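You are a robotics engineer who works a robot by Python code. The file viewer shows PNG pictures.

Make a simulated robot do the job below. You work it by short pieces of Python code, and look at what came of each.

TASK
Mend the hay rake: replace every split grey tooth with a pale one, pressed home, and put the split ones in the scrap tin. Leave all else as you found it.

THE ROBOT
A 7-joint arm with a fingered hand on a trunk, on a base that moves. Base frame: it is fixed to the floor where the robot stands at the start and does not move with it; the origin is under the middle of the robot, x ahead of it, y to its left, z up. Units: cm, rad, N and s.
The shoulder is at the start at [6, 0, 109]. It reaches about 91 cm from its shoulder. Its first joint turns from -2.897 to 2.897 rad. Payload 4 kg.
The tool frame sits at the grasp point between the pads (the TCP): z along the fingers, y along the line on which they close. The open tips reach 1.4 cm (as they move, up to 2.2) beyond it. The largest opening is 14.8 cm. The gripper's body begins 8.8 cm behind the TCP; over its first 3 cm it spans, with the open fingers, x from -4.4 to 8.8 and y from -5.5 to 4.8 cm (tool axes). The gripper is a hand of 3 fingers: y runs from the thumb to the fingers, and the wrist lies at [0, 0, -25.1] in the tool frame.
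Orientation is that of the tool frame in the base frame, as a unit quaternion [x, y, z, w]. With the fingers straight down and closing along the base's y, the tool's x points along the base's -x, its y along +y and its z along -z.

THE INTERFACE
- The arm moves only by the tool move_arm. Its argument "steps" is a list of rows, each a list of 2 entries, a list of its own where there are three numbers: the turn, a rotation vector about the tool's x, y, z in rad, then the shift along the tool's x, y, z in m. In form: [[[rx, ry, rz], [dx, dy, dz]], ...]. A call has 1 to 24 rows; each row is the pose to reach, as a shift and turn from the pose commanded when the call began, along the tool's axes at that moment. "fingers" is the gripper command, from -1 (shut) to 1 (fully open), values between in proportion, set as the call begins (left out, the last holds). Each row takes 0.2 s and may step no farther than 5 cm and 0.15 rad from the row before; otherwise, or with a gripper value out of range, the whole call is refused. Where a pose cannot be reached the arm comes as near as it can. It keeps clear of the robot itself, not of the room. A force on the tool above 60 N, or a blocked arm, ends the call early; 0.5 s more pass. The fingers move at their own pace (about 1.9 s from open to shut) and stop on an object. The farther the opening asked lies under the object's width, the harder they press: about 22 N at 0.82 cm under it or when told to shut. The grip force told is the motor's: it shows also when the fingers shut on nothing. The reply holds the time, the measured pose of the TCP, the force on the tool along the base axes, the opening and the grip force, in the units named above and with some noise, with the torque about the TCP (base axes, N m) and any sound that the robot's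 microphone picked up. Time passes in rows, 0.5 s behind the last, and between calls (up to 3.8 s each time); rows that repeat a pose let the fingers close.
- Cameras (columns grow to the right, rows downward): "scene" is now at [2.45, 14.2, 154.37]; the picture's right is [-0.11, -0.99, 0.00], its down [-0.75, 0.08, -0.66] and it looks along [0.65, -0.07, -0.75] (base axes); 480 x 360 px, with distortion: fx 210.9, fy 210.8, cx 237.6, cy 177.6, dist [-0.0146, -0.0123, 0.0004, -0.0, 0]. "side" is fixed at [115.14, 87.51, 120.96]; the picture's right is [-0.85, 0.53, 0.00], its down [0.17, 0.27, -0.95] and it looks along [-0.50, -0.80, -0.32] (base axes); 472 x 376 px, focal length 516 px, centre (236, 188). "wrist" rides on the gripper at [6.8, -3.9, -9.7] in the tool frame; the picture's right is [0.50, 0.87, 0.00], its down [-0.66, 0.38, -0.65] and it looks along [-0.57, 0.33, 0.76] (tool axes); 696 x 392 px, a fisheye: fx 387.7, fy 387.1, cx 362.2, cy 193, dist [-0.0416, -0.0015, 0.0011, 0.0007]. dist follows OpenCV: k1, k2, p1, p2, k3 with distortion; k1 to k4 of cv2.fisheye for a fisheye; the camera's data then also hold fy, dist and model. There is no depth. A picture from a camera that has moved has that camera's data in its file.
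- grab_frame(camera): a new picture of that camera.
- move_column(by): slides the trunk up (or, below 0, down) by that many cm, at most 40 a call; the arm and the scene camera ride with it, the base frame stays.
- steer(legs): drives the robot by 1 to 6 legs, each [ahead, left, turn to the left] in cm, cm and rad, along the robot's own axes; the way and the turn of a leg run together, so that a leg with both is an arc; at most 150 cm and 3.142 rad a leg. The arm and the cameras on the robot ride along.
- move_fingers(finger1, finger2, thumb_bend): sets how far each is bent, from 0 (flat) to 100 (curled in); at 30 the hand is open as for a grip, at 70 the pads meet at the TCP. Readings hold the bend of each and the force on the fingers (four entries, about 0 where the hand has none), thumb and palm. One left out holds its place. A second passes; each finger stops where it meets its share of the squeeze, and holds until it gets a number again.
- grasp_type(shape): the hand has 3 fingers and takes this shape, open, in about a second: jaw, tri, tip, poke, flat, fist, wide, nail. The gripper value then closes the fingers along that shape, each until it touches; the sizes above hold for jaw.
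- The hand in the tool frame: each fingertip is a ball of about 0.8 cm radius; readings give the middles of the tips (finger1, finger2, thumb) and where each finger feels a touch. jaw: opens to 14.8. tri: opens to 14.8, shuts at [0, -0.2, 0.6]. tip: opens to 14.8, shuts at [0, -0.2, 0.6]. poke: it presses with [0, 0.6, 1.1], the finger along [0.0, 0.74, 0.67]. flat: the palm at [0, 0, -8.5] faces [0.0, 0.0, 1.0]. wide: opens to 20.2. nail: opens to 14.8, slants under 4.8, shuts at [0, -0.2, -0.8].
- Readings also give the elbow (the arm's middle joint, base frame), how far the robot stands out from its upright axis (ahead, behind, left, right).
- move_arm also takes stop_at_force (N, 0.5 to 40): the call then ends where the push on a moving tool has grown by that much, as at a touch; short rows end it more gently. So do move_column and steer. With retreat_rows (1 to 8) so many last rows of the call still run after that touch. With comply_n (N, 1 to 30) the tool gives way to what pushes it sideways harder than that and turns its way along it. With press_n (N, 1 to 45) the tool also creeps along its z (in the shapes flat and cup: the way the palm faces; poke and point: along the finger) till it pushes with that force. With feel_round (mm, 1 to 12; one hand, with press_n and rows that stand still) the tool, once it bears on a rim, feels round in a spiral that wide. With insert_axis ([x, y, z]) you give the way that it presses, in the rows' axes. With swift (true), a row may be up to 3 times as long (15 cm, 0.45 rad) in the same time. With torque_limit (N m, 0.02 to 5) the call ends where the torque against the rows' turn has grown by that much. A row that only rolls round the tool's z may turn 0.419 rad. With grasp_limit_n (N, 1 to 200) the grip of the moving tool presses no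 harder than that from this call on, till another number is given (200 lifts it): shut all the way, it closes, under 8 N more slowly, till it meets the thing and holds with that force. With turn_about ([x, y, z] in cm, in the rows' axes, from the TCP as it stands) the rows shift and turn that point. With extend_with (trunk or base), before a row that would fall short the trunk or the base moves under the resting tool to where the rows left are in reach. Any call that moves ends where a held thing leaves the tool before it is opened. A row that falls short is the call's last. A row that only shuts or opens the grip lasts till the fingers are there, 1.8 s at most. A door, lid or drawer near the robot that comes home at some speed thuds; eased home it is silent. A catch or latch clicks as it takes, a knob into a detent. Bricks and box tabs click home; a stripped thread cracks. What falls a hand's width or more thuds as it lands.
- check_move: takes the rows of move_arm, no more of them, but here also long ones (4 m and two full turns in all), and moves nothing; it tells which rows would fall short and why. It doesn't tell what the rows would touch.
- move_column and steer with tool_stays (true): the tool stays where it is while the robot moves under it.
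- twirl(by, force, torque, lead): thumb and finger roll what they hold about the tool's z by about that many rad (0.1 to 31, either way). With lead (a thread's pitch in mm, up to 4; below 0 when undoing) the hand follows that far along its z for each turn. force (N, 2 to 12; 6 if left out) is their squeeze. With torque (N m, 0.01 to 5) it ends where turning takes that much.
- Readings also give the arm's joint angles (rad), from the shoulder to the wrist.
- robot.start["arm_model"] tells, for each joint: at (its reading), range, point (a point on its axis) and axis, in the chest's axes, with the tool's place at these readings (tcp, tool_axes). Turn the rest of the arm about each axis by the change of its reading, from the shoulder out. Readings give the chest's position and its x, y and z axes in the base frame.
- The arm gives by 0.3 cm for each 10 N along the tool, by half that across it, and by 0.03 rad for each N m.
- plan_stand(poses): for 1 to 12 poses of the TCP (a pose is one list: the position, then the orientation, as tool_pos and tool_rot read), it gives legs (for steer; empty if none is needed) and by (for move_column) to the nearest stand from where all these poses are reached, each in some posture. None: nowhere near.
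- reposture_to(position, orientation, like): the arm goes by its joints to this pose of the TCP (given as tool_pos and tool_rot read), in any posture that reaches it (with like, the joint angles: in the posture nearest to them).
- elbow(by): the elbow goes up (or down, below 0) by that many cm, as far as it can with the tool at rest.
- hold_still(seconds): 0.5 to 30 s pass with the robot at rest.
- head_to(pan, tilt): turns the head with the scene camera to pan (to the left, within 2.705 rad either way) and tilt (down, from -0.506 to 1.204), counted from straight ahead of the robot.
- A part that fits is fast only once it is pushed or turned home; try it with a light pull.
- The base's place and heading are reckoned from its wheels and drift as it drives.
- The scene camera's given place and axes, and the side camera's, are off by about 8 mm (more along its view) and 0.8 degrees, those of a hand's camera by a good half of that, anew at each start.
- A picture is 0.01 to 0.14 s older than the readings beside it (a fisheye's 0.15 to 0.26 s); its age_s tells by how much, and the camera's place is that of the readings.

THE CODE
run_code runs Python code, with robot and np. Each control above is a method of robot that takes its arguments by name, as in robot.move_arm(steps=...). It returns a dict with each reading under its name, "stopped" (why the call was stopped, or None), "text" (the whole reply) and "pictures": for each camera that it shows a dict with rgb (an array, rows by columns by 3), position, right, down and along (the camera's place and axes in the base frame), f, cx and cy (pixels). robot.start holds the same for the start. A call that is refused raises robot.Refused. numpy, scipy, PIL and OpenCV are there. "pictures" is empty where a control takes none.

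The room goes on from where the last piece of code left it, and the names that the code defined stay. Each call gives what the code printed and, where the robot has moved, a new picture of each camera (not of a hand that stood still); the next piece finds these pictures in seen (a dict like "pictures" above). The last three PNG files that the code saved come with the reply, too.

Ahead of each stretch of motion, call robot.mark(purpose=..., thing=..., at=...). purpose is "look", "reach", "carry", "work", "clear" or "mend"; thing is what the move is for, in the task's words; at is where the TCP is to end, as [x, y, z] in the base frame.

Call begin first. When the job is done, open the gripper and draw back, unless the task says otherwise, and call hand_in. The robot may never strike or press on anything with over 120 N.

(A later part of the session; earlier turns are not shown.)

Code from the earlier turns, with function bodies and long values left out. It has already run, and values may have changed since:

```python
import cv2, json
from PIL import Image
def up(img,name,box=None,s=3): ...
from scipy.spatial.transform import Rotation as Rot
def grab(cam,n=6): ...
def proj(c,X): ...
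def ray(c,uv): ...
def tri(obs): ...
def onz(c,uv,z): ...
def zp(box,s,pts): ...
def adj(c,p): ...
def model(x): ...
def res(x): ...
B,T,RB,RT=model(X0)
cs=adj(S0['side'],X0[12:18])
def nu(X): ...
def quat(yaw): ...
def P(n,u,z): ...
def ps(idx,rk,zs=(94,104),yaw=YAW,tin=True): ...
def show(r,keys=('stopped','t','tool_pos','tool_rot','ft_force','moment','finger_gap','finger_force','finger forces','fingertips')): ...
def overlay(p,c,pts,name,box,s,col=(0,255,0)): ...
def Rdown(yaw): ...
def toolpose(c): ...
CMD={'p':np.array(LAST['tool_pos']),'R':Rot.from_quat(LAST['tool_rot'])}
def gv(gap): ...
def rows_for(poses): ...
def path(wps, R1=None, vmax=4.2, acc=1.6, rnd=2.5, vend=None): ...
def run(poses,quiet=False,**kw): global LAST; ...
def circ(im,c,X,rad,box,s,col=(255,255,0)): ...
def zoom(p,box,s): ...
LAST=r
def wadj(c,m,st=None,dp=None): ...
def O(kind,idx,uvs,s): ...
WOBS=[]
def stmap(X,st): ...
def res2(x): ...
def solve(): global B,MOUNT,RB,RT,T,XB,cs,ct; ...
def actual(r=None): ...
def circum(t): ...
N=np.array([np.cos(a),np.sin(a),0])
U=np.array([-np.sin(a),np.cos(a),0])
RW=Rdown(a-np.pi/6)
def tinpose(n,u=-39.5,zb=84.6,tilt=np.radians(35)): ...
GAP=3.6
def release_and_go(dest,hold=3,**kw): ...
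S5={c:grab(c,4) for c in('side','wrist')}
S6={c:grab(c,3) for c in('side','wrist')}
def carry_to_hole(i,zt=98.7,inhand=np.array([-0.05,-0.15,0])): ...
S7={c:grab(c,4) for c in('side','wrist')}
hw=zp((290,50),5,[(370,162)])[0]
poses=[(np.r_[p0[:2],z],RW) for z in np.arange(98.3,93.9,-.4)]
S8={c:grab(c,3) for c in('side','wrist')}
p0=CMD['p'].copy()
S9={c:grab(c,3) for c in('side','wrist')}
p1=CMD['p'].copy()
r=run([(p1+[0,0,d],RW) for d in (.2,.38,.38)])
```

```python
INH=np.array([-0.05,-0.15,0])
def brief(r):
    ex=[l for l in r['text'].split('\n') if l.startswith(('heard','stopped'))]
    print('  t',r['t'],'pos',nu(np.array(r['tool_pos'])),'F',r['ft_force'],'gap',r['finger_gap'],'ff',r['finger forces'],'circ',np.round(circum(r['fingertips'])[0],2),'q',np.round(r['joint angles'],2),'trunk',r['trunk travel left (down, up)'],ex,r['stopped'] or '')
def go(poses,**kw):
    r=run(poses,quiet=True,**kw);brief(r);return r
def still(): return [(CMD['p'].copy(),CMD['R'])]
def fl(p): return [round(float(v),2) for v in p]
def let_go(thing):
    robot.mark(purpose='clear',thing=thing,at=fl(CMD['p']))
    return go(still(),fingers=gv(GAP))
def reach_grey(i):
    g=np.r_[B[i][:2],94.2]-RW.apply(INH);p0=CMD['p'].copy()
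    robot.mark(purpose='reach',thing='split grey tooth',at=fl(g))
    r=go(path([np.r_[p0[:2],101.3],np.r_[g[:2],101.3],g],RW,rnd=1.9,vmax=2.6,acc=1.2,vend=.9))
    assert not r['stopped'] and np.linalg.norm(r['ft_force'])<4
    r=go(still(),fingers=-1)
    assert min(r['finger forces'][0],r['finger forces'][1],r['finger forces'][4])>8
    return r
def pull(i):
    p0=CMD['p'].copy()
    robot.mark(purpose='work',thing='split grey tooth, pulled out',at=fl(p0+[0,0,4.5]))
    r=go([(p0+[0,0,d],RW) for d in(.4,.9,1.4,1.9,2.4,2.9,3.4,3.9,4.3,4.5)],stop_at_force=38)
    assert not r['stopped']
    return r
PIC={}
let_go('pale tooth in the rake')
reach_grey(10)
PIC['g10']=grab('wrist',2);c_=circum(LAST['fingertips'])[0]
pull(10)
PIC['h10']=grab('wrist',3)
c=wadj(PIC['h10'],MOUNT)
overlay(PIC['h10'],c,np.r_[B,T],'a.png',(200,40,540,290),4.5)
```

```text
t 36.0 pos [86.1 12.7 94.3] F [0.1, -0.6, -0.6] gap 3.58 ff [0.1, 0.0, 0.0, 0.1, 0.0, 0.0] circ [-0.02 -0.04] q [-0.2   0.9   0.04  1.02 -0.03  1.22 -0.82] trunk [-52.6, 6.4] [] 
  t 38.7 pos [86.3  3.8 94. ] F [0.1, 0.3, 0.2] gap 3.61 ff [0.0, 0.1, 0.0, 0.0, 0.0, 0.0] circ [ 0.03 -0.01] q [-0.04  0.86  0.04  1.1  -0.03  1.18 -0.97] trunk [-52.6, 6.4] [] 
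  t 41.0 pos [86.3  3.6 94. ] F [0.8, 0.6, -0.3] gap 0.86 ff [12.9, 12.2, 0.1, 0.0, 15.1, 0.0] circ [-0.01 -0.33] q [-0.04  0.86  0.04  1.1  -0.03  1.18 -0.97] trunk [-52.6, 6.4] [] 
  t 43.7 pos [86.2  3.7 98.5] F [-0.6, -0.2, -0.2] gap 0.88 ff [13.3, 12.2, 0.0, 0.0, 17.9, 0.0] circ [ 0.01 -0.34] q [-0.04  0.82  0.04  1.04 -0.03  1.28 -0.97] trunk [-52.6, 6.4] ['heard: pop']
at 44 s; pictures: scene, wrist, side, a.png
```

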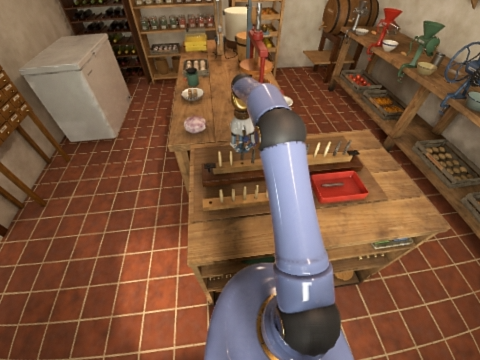

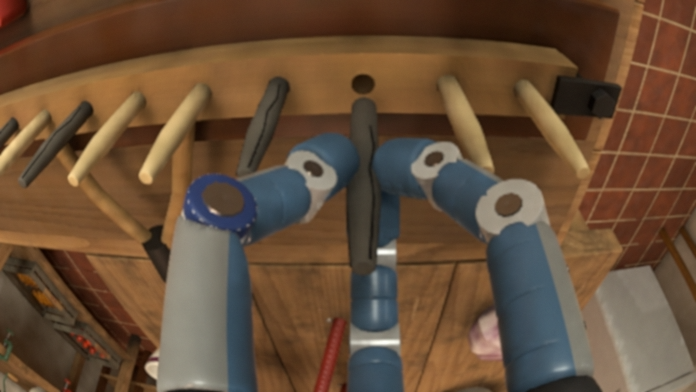

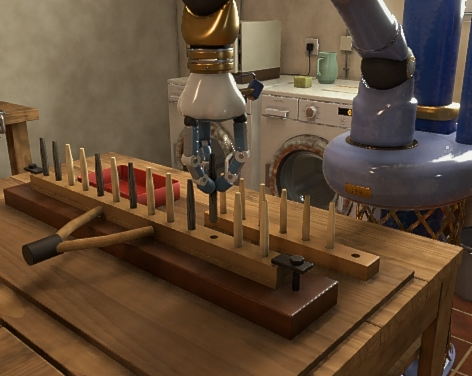

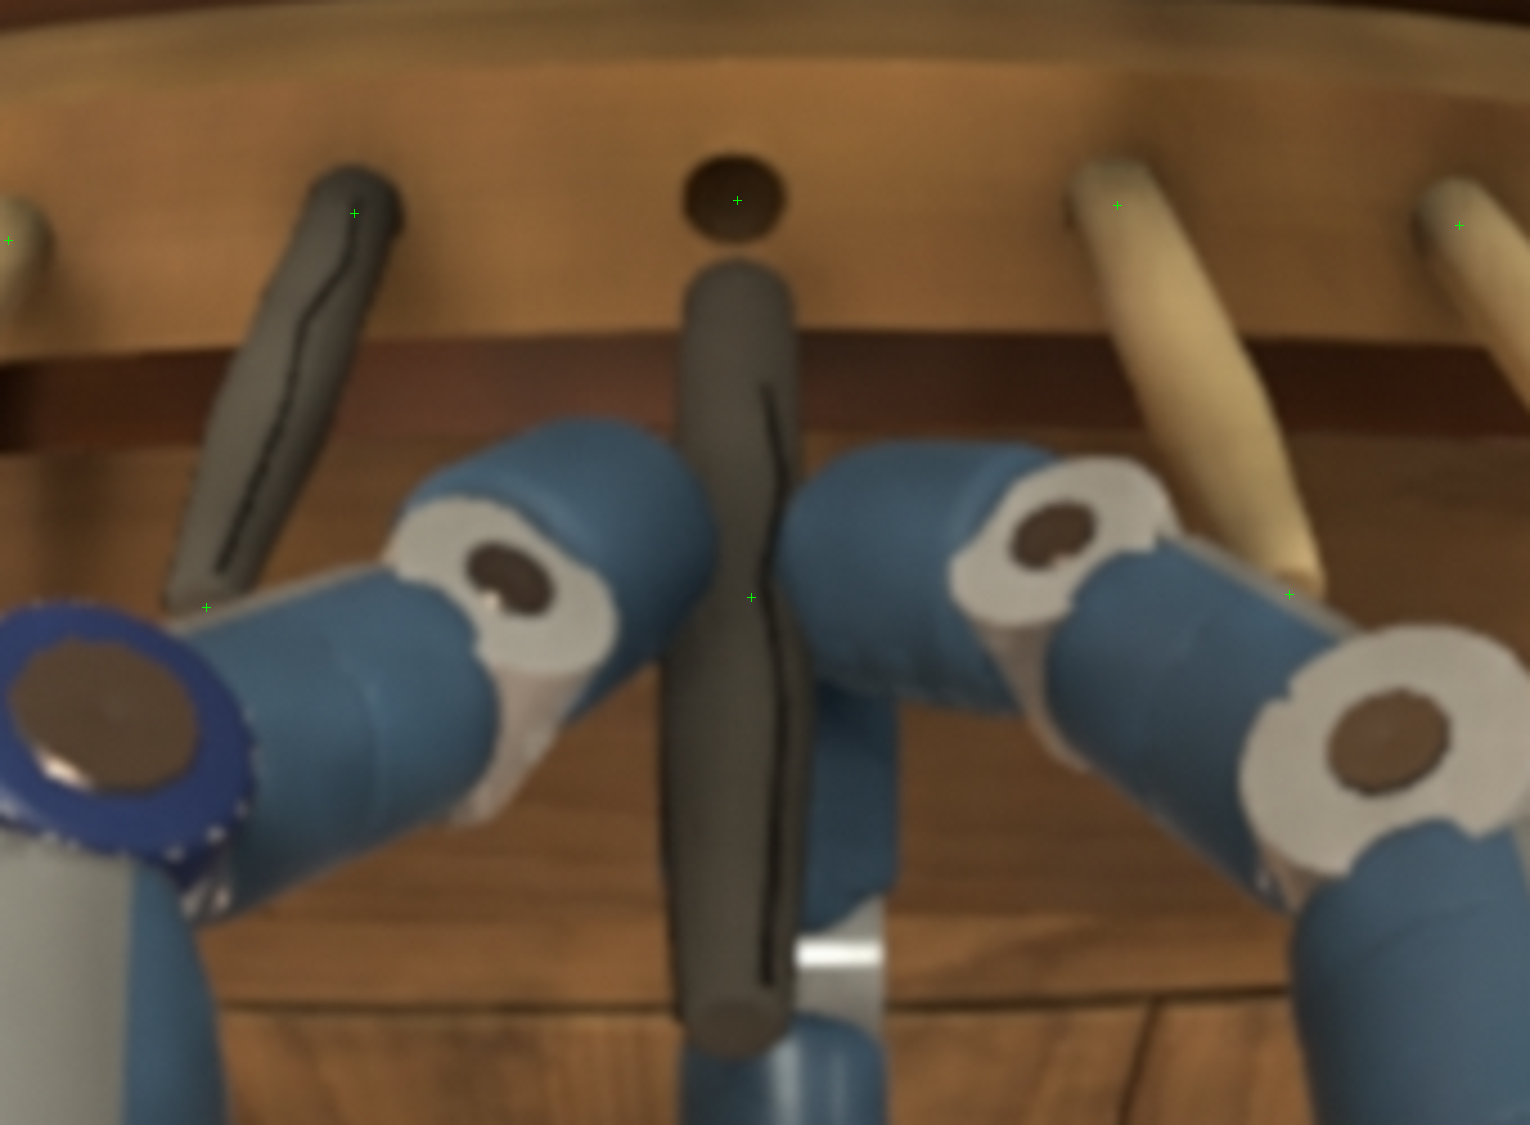

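```python
WOBS.append((PIC['h10'],1,O('B',[10],zp((200,40),4.5,[(734,198)]),.3)+O('B',[9,11,12],zp((200,40),4.5,[(353,210),(1115,203),(1457,222)]),.8)))
WOBS.append((S6['wrist'],1,O('RB',[5,6],zp((230,80),5,[(179,241),(685,227)]),.6)))
WOBS.append((S5['wrist'],1,O('RB',[3,4,5,6],zp((140,20),5,[(90,340),(399,303),(753,277),(1137,264)]),.7)))
WOBS.append((S7['wrist'],1,O('B',[12],[hw],.3)))
solve()
INH=np.zeros(3)
def to_tin(n,u=-39.8,zb=84.9):
    tp_,tR_=tinpose(n,u,zb)
    n0,u0=CMD['p']@N,CMD['p']@U;ut=tp_@U;sg=np.sign(ut-u0)
    if u0-ut>22: wps=[P(n0-5,u0-.8,101.4),P(tp_@N+1.2,ut+11,98.5),tp_];rn=[4,8]
    else: wps=[P(n0-5,u0+.1*(ut-u0),100.8),P(tp_@N+1.5,ut+.15*(u0-ut)+1.5,96.5),tp_];rn=[3,4]
    ps_=path(wps,tR_,rnd=rn)
    chk=robot.check_move(steps=rows_for(ps_));assert 'every row is in reach' in chk['text'],chk['text']
    robot.mark(purpose='carry',thing='split grey tooth to the scrap tin',at=fl(tp_))
    r=go(ps_);assert not r['stopped']
    return let_go('split grey tooth in the scrap tin')
def reach_pale(k):
    g=np.r_[RB[k][:2],89.9];p0=CMD['p'].copy()
    robot.mark(purpose='reach',thing='pale tooth',at=fl(g))
    ps_=path([p0+U*7+[0,0,8.6],np.r_[g[:2],98.2],g],RW,rnd=[6,3],vend=.9)
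    # finish the turn of the hand before the descent
    k1=next(j for j,(p,R) in enumerate(ps_) if np.linalg.norm(p[:2]-g[:2])<1.5)
    rv=(CMD['R'].inv()*RW).as_rotvec();s=np.cumsum([np.linalg.norm(ps_[j][0]-(ps_[j-1][0] if j else p0)) for j in range(len(ps_))])
    fr=np.minimum(s/s[k1],1)
    if np.max(np.diff(np.r_[0,fr]))*np.linalg.norm(rv)>.145: fr=np.minimum((np.arange(len(ps_))+1)/(k1+1),1)
    ps_=[(p,CMD['R']*Rot.from_rotvec(rv*f)) for (p,R),f in zip(ps_,fr)]
    print([tuple(float(v) for v in nu(p)) for p,R in ps_][-7:])
    r=go(ps_);assert not r['stopped'] and np.linalg.norm(r['ft_force'])<4
    r=go(still(),fingers=-1)
    assert min(r['finger forces'][0],r['finger forces'][1],r['finger forces'][4])>8
    return r
to_tin(72.5)
w=robot.grab_frame(camera='wrist')['pictures']['wrist'];up(w['rgb'],'a.png',None,1.3)
reach_pale(5)
PIC['p5']=grab('wrist',2);up(PIC['p5']['rgb'],'b.png',(130,80,610,300),3)
```

```text
geo [86.962  9.473  0.28   4.593 89.987 97.652 66.701 23.889  0.28   4.483 85.821 93.302] 
sd [0.07  0.075 0.002 0.012 0.059 0.051 0.053 0.052 0.003 0.013 0.069 0.091] 
mount [-0.412 -0.288 -0.914 -0.002  0.007  0.01 ] [0.045 0.043 0.065 0.002 0.002 0.002] 
stands [-0.159 -0.034 -0.01  -0.     0.     0.    -0.    -0.    -0.   ] 
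dp [ 0.    0.02 -0.06  0.1   0.03 -0.04 -0.04 -0.    0.1  -0.09 -0.01 -0.07  0.04 -0.02  0.04  0.02  0.03  0.01 -0.01 -0.03  0.06 -0.1   0.03 -0.    0.05 -0.02  0.02] rms 0.63 max 2.6
  t 46.9 pos [ 72.6 -36.2  89.7] F [-1.0, 0.5, 0.6] gap 0.96 ff [18.8, 16.1, 0.0, 0.0, 24.9, 0.0] circ [-0.  -0.4] q [ 0.24  0.77 -0.29  1.63 -0.65  0.59 -1.48] trunk [-52.6, 6.4] [] 
  t 48.1 pos [ 72.5 -36.2  89.7] F [-0.5, 0.3, 0.3] gap 3.8 ff [0.0, 0.0, 0.0, 0.0, 0.1, 0.1] circ [-0.06 -0.16] q [ 0.24  0.77 -0.29  1.63 -0.65  0.59 -1.48] trunk [-52.6, 6.4] [] 
[(71.1, 5.2, 98.3), (70.9, 9.3, 98.2), (70.7, 13.0, 97.2), (70.7, 13.5, 94.1), (70.7, 13.5, 91.8), (70.7, 13.5, 90.4), (70.7, 13.5, 89.9)]
  t 52.1 pos [70.7 13.6 89.8] F [0.0, -0.2, -0.1] gap 3.8 ff [0.1, 0.1, 0.1, 0.0, 0.0, 0.0] circ [-0.06 -0.16] q [-0.24  0.55  0.08  1.84 -0.06  0.75 -0.7 ] trunk [-52.6, 6.4] [] 
  t 53.8 pos [70.7 13.6 89.8] F [-0.2, -0.1, -0.1] gap 0.98 ff [14.5, 14.0, 0.0, 0.1, 14.3, 0.0] circ [-0.1  -0.07] q [-0.24  0.55  0.08  1.84 -0.06  0.75 -0.7 ] trunk [-52.6, 6.4] []
at 54 s; pictures: scene, wrist, side, a.png, b.png
```

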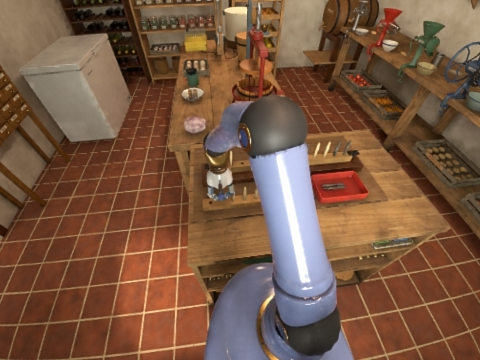

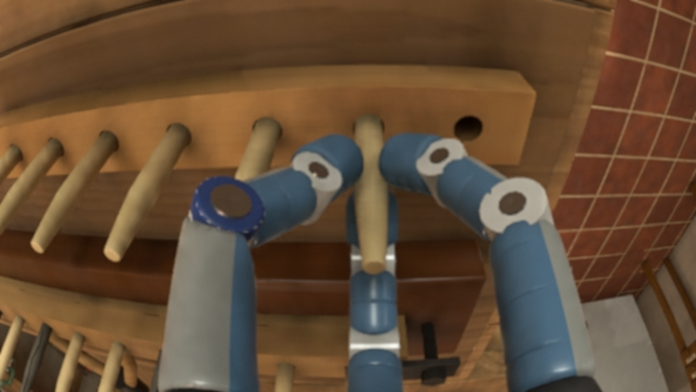

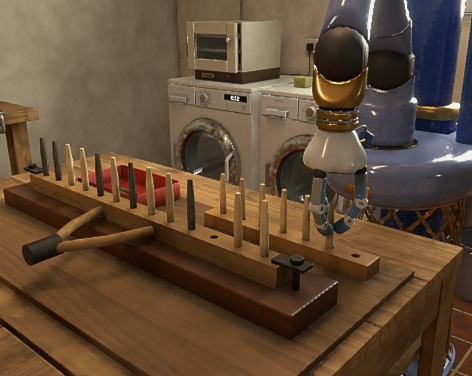

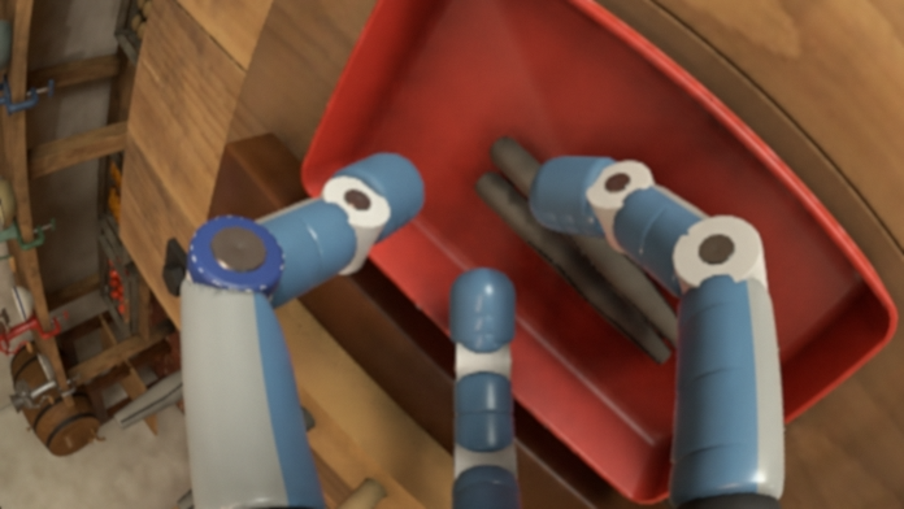

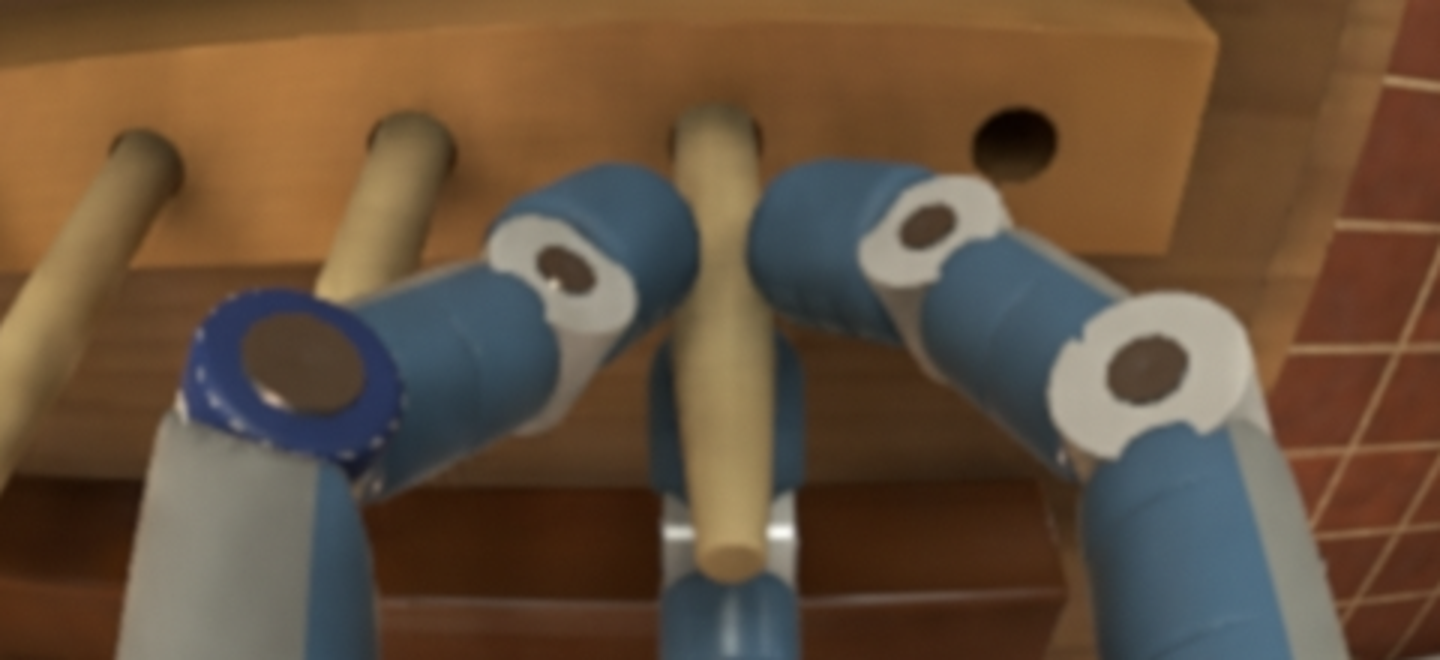

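```python
def carry_to_hole(i,zt=98.7):
    p0=CMD['p'].copy();cir=circum(LAST['fingertips'])[0]
    off=np.array([0.08,-0.03,0])+RW.apply(np.r_[cir-np.array([-0.053,-0.156]),0])
    dest=np.r_[B[i][:2],zt]-off*[1,1,0]
    robot.mark(purpose='carry',thing='pale tooth',at=fl(np.r_[dest[:2],94.2]))
    ps_=path([np.r_[p0[:2],97.0],dest-N*5.5+[0,0,1.8],dest+[0,0,1.6],dest],RW,rnd=[3,3,1.3],acc=1.0,vend=.75,vmax=3.8)
    chk=robot.check_move(steps=rows_for(ps_));assert 'every row is in reach' in chk['text'],chk['text']
    r=go(ps_);assert not r['stopped']
def holecentre(p,guess):
    x0,y0=(np.round(guess)-[17,15]).astype(int);im=cv2.resize(p['rgb'][y0:y0+30,x0:x0+34,0].astype(np.float32),None,fx=5,fy=5,interpolation=cv2.INTER_CUBIC)
    th=(np.percentile(im,5)+np.median(im[:8]))/2;m=(im<th).astype(np.uint8)
    n,lab,st,cen=cv2.connectedComponentsWithStats(m);j=1+np.argmax(st[1:,4])
    return np.array([x0,y0])+(cen[j]+.5)/5-.5
def footedge(p):
    im=p['rgb'].astype(np.float32);f=im[...,2]-0.25*im[...,0]  # pale wood has more blue than the bar
    f=cv2.resize(f[85:135,340:395],None,fx=5,fy=5,interpolation=cv2.INTER_CUBIC)
    def cross(v,th,rev=False):
        idx=np.where(v>th)[0];j=idx[-1] if rev else idx[0];k=j+1 if rev else j-1
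        return j+(k-j)*(v[j]-th)/(v[j]-v[k])
    row=f[(105-85)*5:(111-85)*5].mean(0);th=(np.percentile(row,10)+np.percentile(row,85))/2
    l,r_=cross(row,th),cross(row,th,True);u=(l+r_)/2
    col=f[:,int(u)-12:int(u)+13].mean(1);j0=(91-85)*5;col=col[j0:];th=(col[:12].mean()+col[60:80].mean())/2
    v=cross(col,th)+j0
    return np.array([340,85])+(np.array([u,v])+.5)/5-.5,(r_-l)/5
FOOT0,_w=footedge(S7['wrist']);print(FOOT0,_w,holecentre(S7['wrist'],hw),hw)
def aim(i):
    p=grab('wrist',4);PIC['hov%d'%i]=p;c=wadj(p,MOUNT);tp,tR=toolpose(p)
    hp=holecentre(p,proj(c,B[i])[0]);h=onz(c,hp,B[i][2]);fe,w=footedge(p)
    off=np.array([0.08,-0.03,0])+U*0.05*(fe[0]-FOOT0[0])+N*0.055*(fe[1]-FOOT0[1])
    hm=(h+B[i])/2;tgt=hm-off
    print('hole seen',h.round(2),'model',B[i].round(2),'foot px',fe.round(1),round(w,1),'off',off.round(2),'tcp',tp.round(2),'cmd',CMD['p'].round(2),'-> aim',tgt[:2].round(2))
    box=(300,55,440,295);im=zoom(p,box,4.5)
    for uv in (hp,fe): cv2.drawMarker(im,tuple(int(v) for v in ((uv+.5-np.array(box[:2]))*4.5).round()),(0,255,0),cv2.MARKER_CROSS,11,1)
    s=grab('side',4);u,v=proj(cs,B[i])[0].astype(int);box=(u-25,v-95,u+25,v+13);im2=zoom(s,box,10)
    Image.fromarray(np.hstack([im,im2])).save('c.png')
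    return tgt[:2]
carry_to_hole(10)
AIM=aim(10)
```

```text
[365.51672197  95.73905781] 24.033997290799153 [363.42435784  81.94171833] [363.5  81.9]
  t 56.6 pos [86.   3.4 98.6] F [0.4, -0.2, 0.3] gap 1.03 ff [18.7, 19.4, 0.1, 0.0, 20.3, 0.0] circ [-0.09 -0.02] q [-0.03  0.81  0.06  1.06 -0.04  1.27 -0.96] trunk [-52.6, 6.4] [] 
hole seen [81.81 27.01 89.99] model [81.89 27.13 89.99] foot px [366.3  96.9] 24.0 off [0.13 0.02 0.  ] tcp [81.67 27.07 98.59] cmd [81.75 27.09 98.7 ] -> aim [81.72 27.04]
at 57 s; pictures: scene, wrist, side, c.png
```

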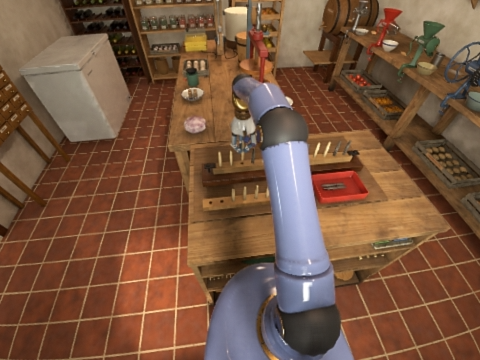

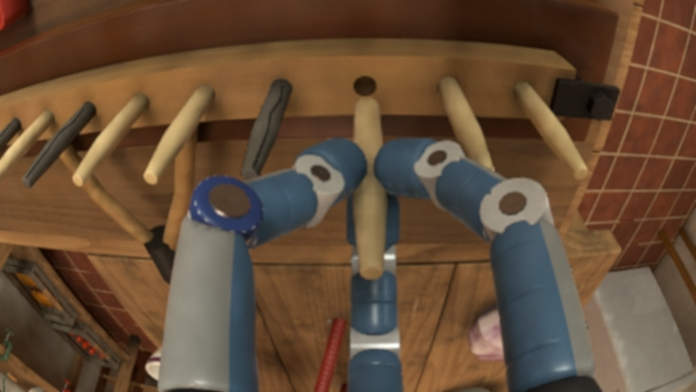

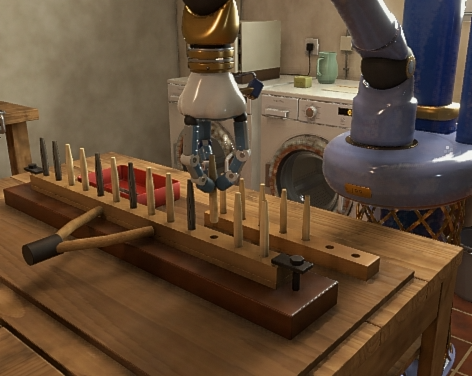

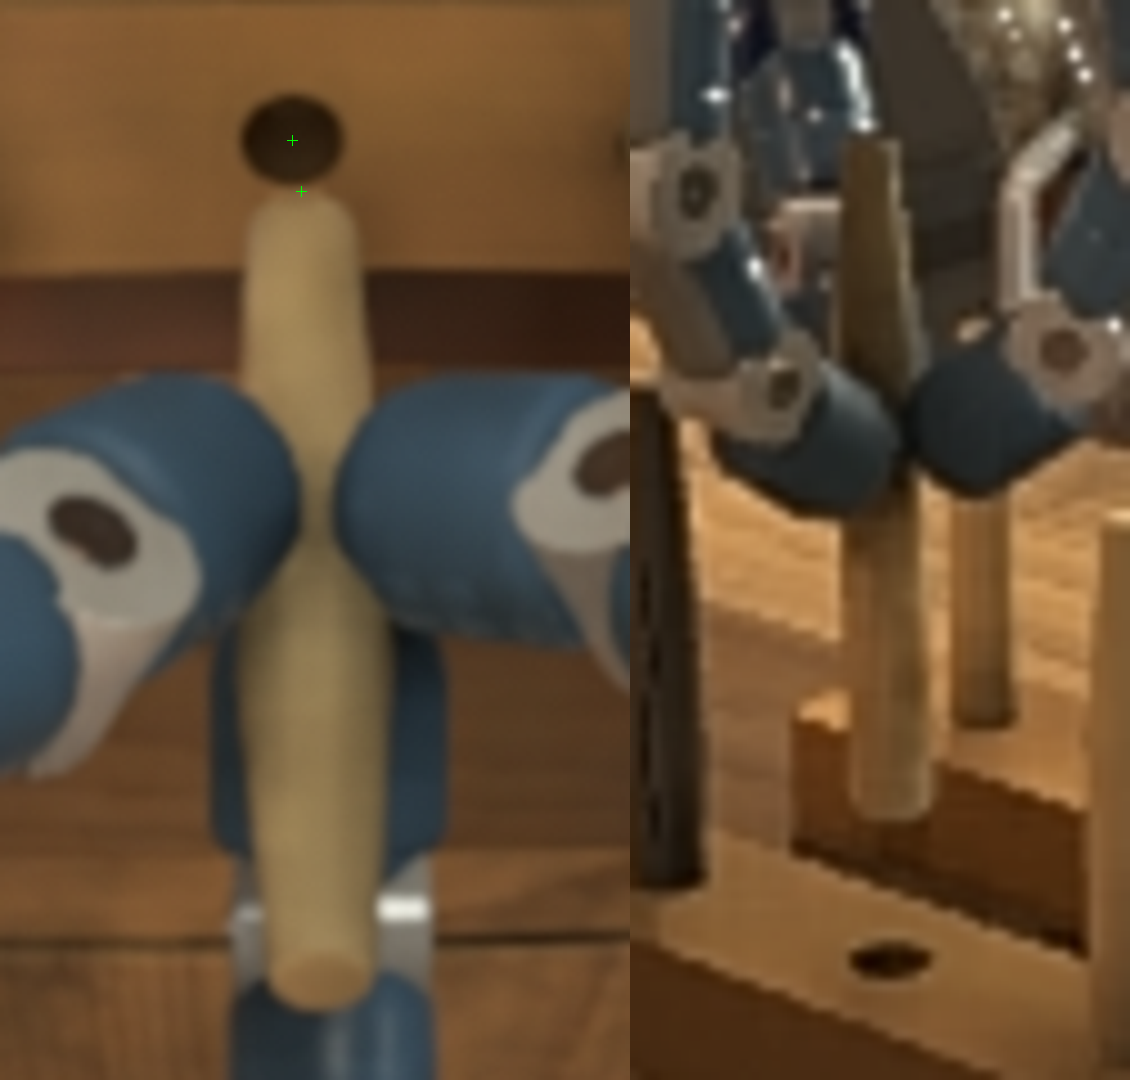

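```python
def insert(xy,force=22):
    z0=CMD['p'][2]
    robot.mark(purpose='carry',thing='pale tooth into its hole',at=fl(np.r_[xy,94.5]))
    r=go([(np.r_[xy,z],RW) for z in np.linspace(z0,94.5,10)[1:]],stop_at_force=8)
    assert not r['stopped'],'met the rim'
    robot.mark(purpose='work',thing='pale tooth, pressed home',at=fl(np.r_[xy,94.2]))
    r=go([(np.r_[xy,z],RW) for z in np.arange(94.3,92.4,-.2)],stop_at_force=force)
    tp=actual()[0]
    if r['stopped']: CMD['p']=np.r_[xy,tp[2]-0.03*max(r['ft_force'][2],0)];CMD['R']=RW
    print('  seated at',tp.round(2))
    return r
r=insert(AIM)
def heights(name='c.png',box=(25,125,300,275),s=5.5):
    s_=grab('side',4);overlay(s_,cs,T,name,box,s);return s_
heights()
```

```text
t 58.8 pos [86.   3.3 94.4] F [-0.4, 0.8, -1.2] gap 1.02 ff [18.3, 20.0, 0.0, 0.0, 21.3, 0.0] circ [-0.09 -0.02] q [-0.03  0.85  0.06  1.12 -0.05  1.17 -0.96] trunk [-52.6, 6.4] [] 
  t 61.2 pos [86.1  3.5 94. ] F [-1.2, 0.8, 4.5] gap 1.08 ff [21.3, 21.6, 0.0, 0.1, 21.7, 0.0] circ [ 0.02 -0.08] q [-0.03  0.85  0.06  1.12 -0.05  1.16 -0.96] trunk [-52.6, 6.4] ['heard: snap', "stopped in row 9: the force on the tool changed by as much as was asked; the commanded pose now lies on the row's line, as far along as the tool got"] stopped in row 9: the force on the tool changed by as much as was asked; the commanded pose now lies on the row's line, as far along as the tool got
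  seated at [81.79 27.15 94.17]
at 61 s; pictures: scene, wrist, side, c.png
```

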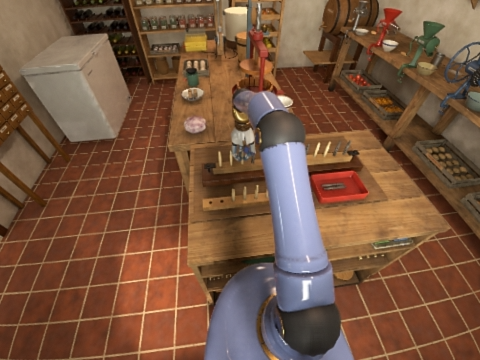

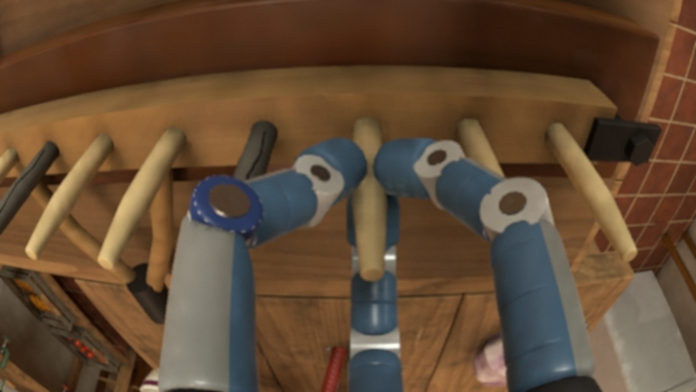

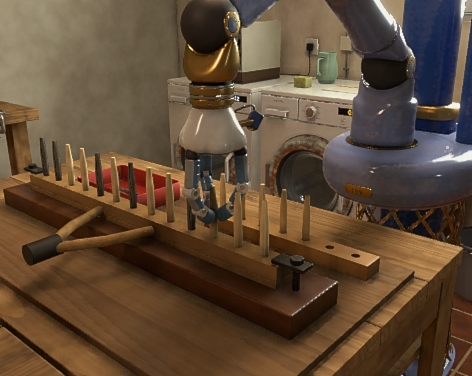

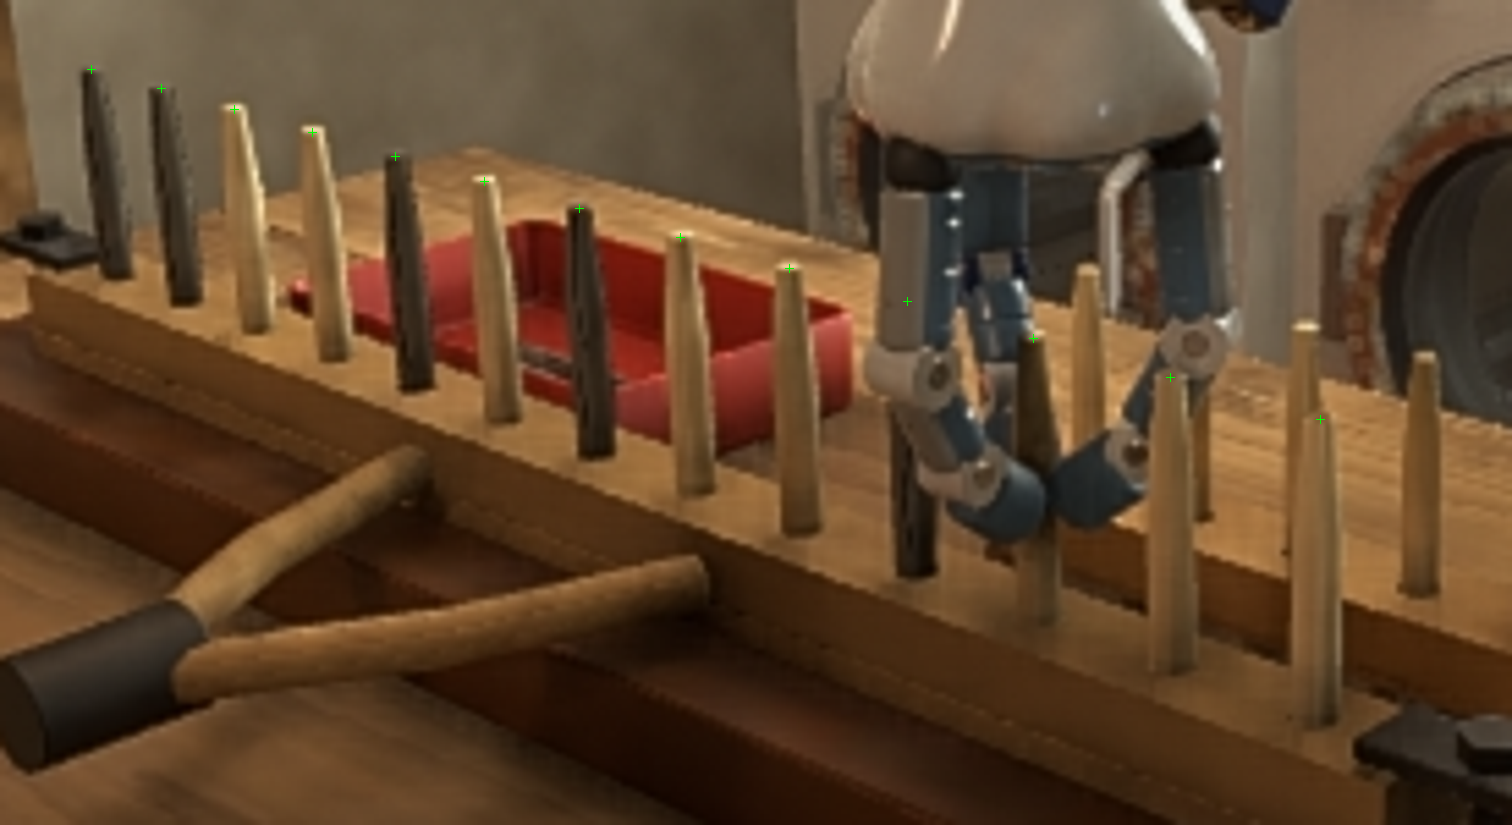

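```python
def resync(wt=.6):
    tp,tR=actual();print('  resync',(tp-CMD['p']).round(2),(CMD['R'].inv()*tR).as_rotvec().round(4))
    CMD['p']=CMD['p']+wt*(tp-CMD['p'])
def cycle(i,k,n,u=-39.8,first=True):
    if first:
        let_go('pale tooth in the rake');resync()
        reach_grey(i)
    r=pull(i)
    assert 'pop' in r['text']
    PIC['h%d'%i]=p=grab('wrist',2);c=wadj(p,MOUNT);hp=holecentre(p,proj(c,B[i])[0]);print('  hole',onz(c,hp,B[i][2]).round(2),B[i].round(2))
    up(p['rgb'],'b.png',(200,50,540,300),2.5)
    to_tin(n,u)
    up(robot.grab_frame(camera='wrist')['pictures']['wrist']['rgb'],'a.png',None,1.3)
    reach_pale(k)
    carry_to_hole(i)
    return aim(i)
AIM=cycle(9,4,71.0)
```

```text
t 62.9 pos [86.1  3.5 94. ] F [-0.1, -0.7, -0.4] gap 3.61 ff [0.0, 0.1, 0.0, 0.1, 0.1, 0.0] circ [ 0.03 -0.05] q [-0.03  0.85  0.06  1.12 -0.05  1.16 -0.96] trunk [-52.6, 6.4] [] 
  resync [0.07 0.11 0.11] [-0.0033 -0.0021 -0.0003]
  t 65.3 pos [86.1 -1.3 94. ] F [-1.3, 0.0, 0.1] gap 3.6 ff [0.0, 0.1, 0.0, 0.0, 0.0, 0.0] circ [ 0.03 -0.05] q [ 0.05  0.85  0.06  1.13 -0.05  1.16 -1.04] trunk [-52.6, 6.4] [] 
  t 67.0 pos [86.1 -1.4 93.9] F [-1.0, -0.9, -0.3] gap 0.73 ff [12.3, 10.5, 0.1, 0.0, 12.5, 0.0] circ [-0.02  0.18] q [ 0.05  0.85  0.06  1.13 -0.05  1.16 -1.04] trunk [-52.6, 6.4] [] 
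  t 69.8 pos [86.1 -1.3 98.2] F [-0.9, 0.4, -0.4] gap 0.73 ff [15.5, 14.3, 0.1, 0.1, 14.8, 0.0] circ [-0.02  0.2 ] q [ 0.05  0.81  0.07  1.06 -0.05  1.27 -1.04] trunk [-52.6, 6.4] ['heard: pop'] 
  hole [83.18 22.74 89.99] [83.16 22.72 89.99]
  t 72.9 pos [ 71.  -36.2  89.4] F [-0.5, 0.5, -0.4] gap 0.67 ff [15.8, 15.6, 0.1, 0.1, 13.7, 0.0] circ [-0.07  0.17] q [ 0.28  0.74 -0.25  1.7  -0.74  0.57 -1.41] trunk [-52.6, 6.4] [] 
  t 74.2 pos [ 71.1 -36.3  89.4] F [-0.3, -0.1, -0.6] gap 3.61 ff [0.0, 0.0, 0.0, 0.0, 0.0, 0.0] circ [-0.02 -0.01] q [ 0.28  0.74 -0.25  1.7  -0.74  0.57 -1.41] trunk [-52.6, 6.4] [] 
[(70.8, 0.8, 98.3), (70.7, 4.9, 98.2), (70.7, 8.5, 97.1), (70.7, 9.0, 94.1), (70.7, 9.0, 91.8), (70.7, 9.0, 90.4), (70.7, 9.0, 89.9)]
  t 78.1 pos [70.8  8.8 89.5] F [0.7, 0.8, -0.4] gap 3.58 ff [0.1, 0.1, 0.0, 0.0, 0.0, 0.0] circ [0.05 0.03] q [-0.13  0.53  0.09  1.88 -0.07  0.74 -0.79] trunk [-52.6, 6.4] [] 
  t 79.9 pos [70.8  8.8 89.6] F [0.8, -0.8, 0.2] gap 0.96 ff [20.0, 19.1, 0.1, 0.1, 19.8, 0.1] circ [0.27 0.  ] q [-0.13  0.53  0.09  1.88 -0.07  0.74 -0.79] trunk [-52.6, 6.4] [] 
  t 82.6 pos [86.3 -1.5 98.3] F [0.4, -0.3, 0.0] gap 0.9 ff [21.0, 18.9, 0.0, 0.0, 18.9, 0.0] circ [ 0.23 -0.02] q [ 0.06  0.82  0.07  1.04 -0.06  1.28 -1.04] trunk [-52.6, 6.4] [] 
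hole seen [83.17 22.71 89.99] model [83.16 22.72 89.99] foot px [369.9  95.6] 23.4 off [0.01 0.18 0.  ] tcp [83.36 22.42 98.4 ] cmd [83.35 22.52 98.7 ] -> aim [83.15 22.54]
at 83 s; pictures: scene, wrist, side, b.png, a.png, c.png
```

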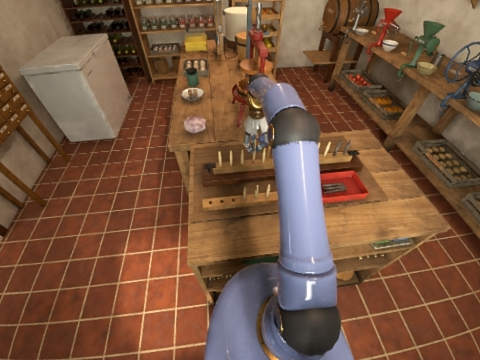

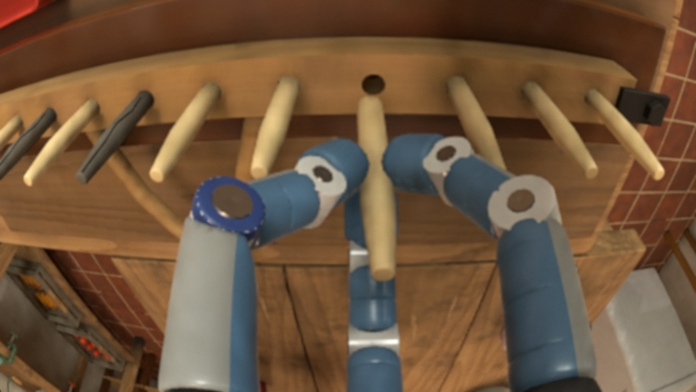

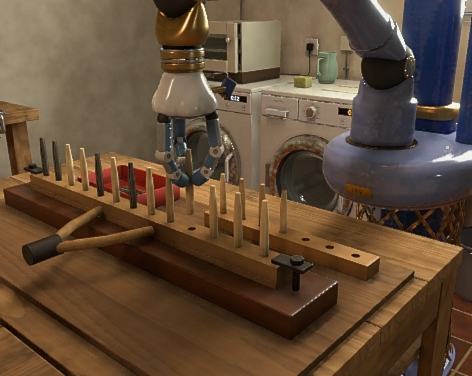

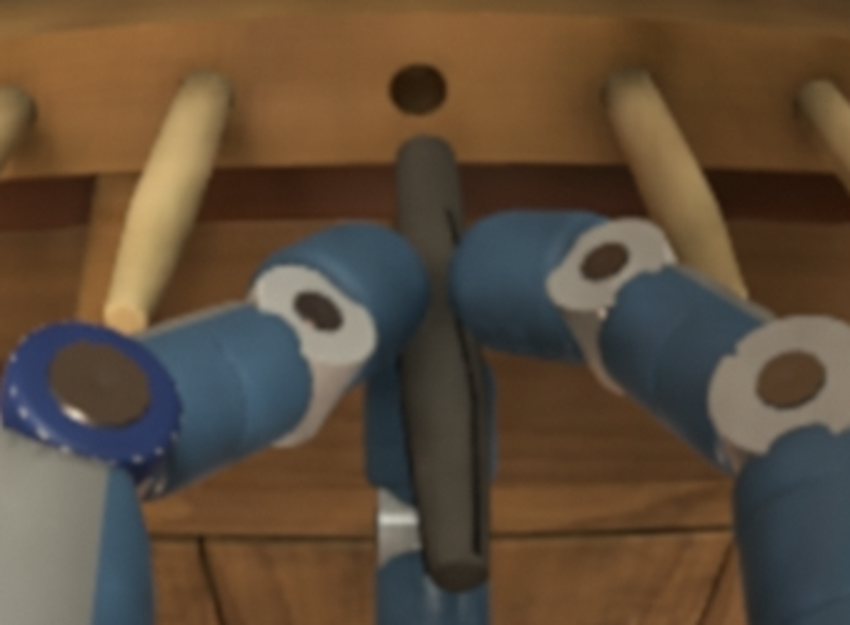

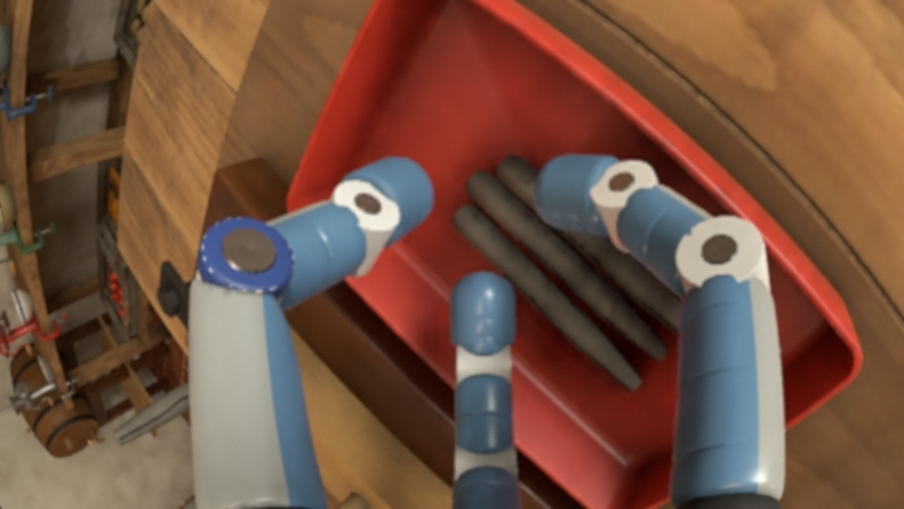

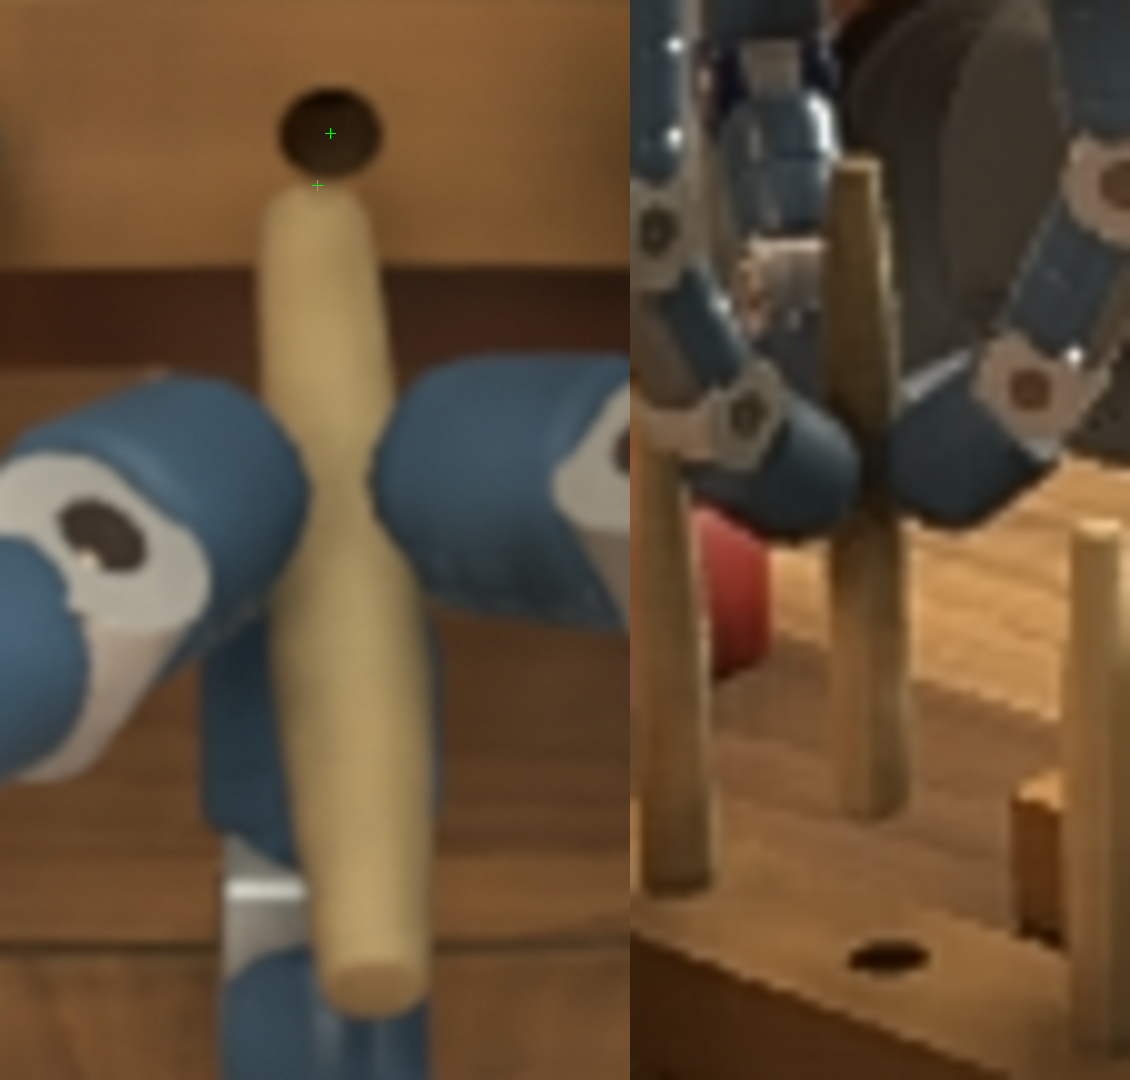

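```python
CMD['p']=CMD['p']+[0,-0.07,-0.3]
def insert(xy,zgrip=89.9,force=22):
    z0=CMD['p'][2];zs=94.25+zgrip-89.9
    robot.mark(purpose='carry',thing='pale tooth into its hole',at=fl(np.r_[xy,zs+.25]))
    r=go([(np.r_[xy,z],RW) for z in np.linspace(z0,zs+.25,10)[1:]],stop_at_force=8)
    assert not r['stopped'],'met the rim'
    robot.mark(purpose='work',thing='pale tooth, pressed home',at=fl(np.r_[xy,zs]))
    r=go([(np.r_[xy,z],RW) for z in np.arange(zs+.05,zs-1.9,-.2)],stop_at_force=force)
    tp=actual()[0]
    if r['stopped']: CMD['p']=np.r_[xy,tp[2]-0.3];CMD['R']=RW
    print('  seated at',tp.round(2))
    return r
def brief(r):
    ex=[l for l in r['text'].split('\n') if l.startswith(('heard'))]
    print('  t',r['t'],'pos',nu(np.array(r['tool_pos'])),'F',r['ft_force'],'gap',r['finger_gap'],'ff',r['finger forces'],'circ',np.round(circum(r['fingertips'])[0],2),'q',np.round(r['joint angles'],2),ex,(r['stopped'] or '')[:60])
r=insert(np.array([83.24,22.56]),89.6)
heights();
```

```text
t 84.8 pos [86.2 -1.4 94.4] F [0.0, 1.0, -0.2] gap 0.9 ff [21.8, 19.1, 0.1, 0.1, 18.2, 0.0] circ [ 0.23 -0.02] q [ 0.06  0.86  0.07  1.1  -0.06  1.18 -1.04] [] 
  t 87.1 pos [86.3 -1.4 93.8] F [1.1, -0.1, 5.4] gap 0.97 ff [22.5, 21.1, 0.0, 0.1, 20.8, 0.1] circ [ 0.23 -0.02] q [ 0.06  0.86  0.07  1.12 -0.06  1.16 -1.04] ['heard: snap'] stopped in row 9: the force on the tool changed by as much a
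  seated at [83.3  22.58 93.86]
at 87 s; pictures: scene, wrist, side, c.png
```

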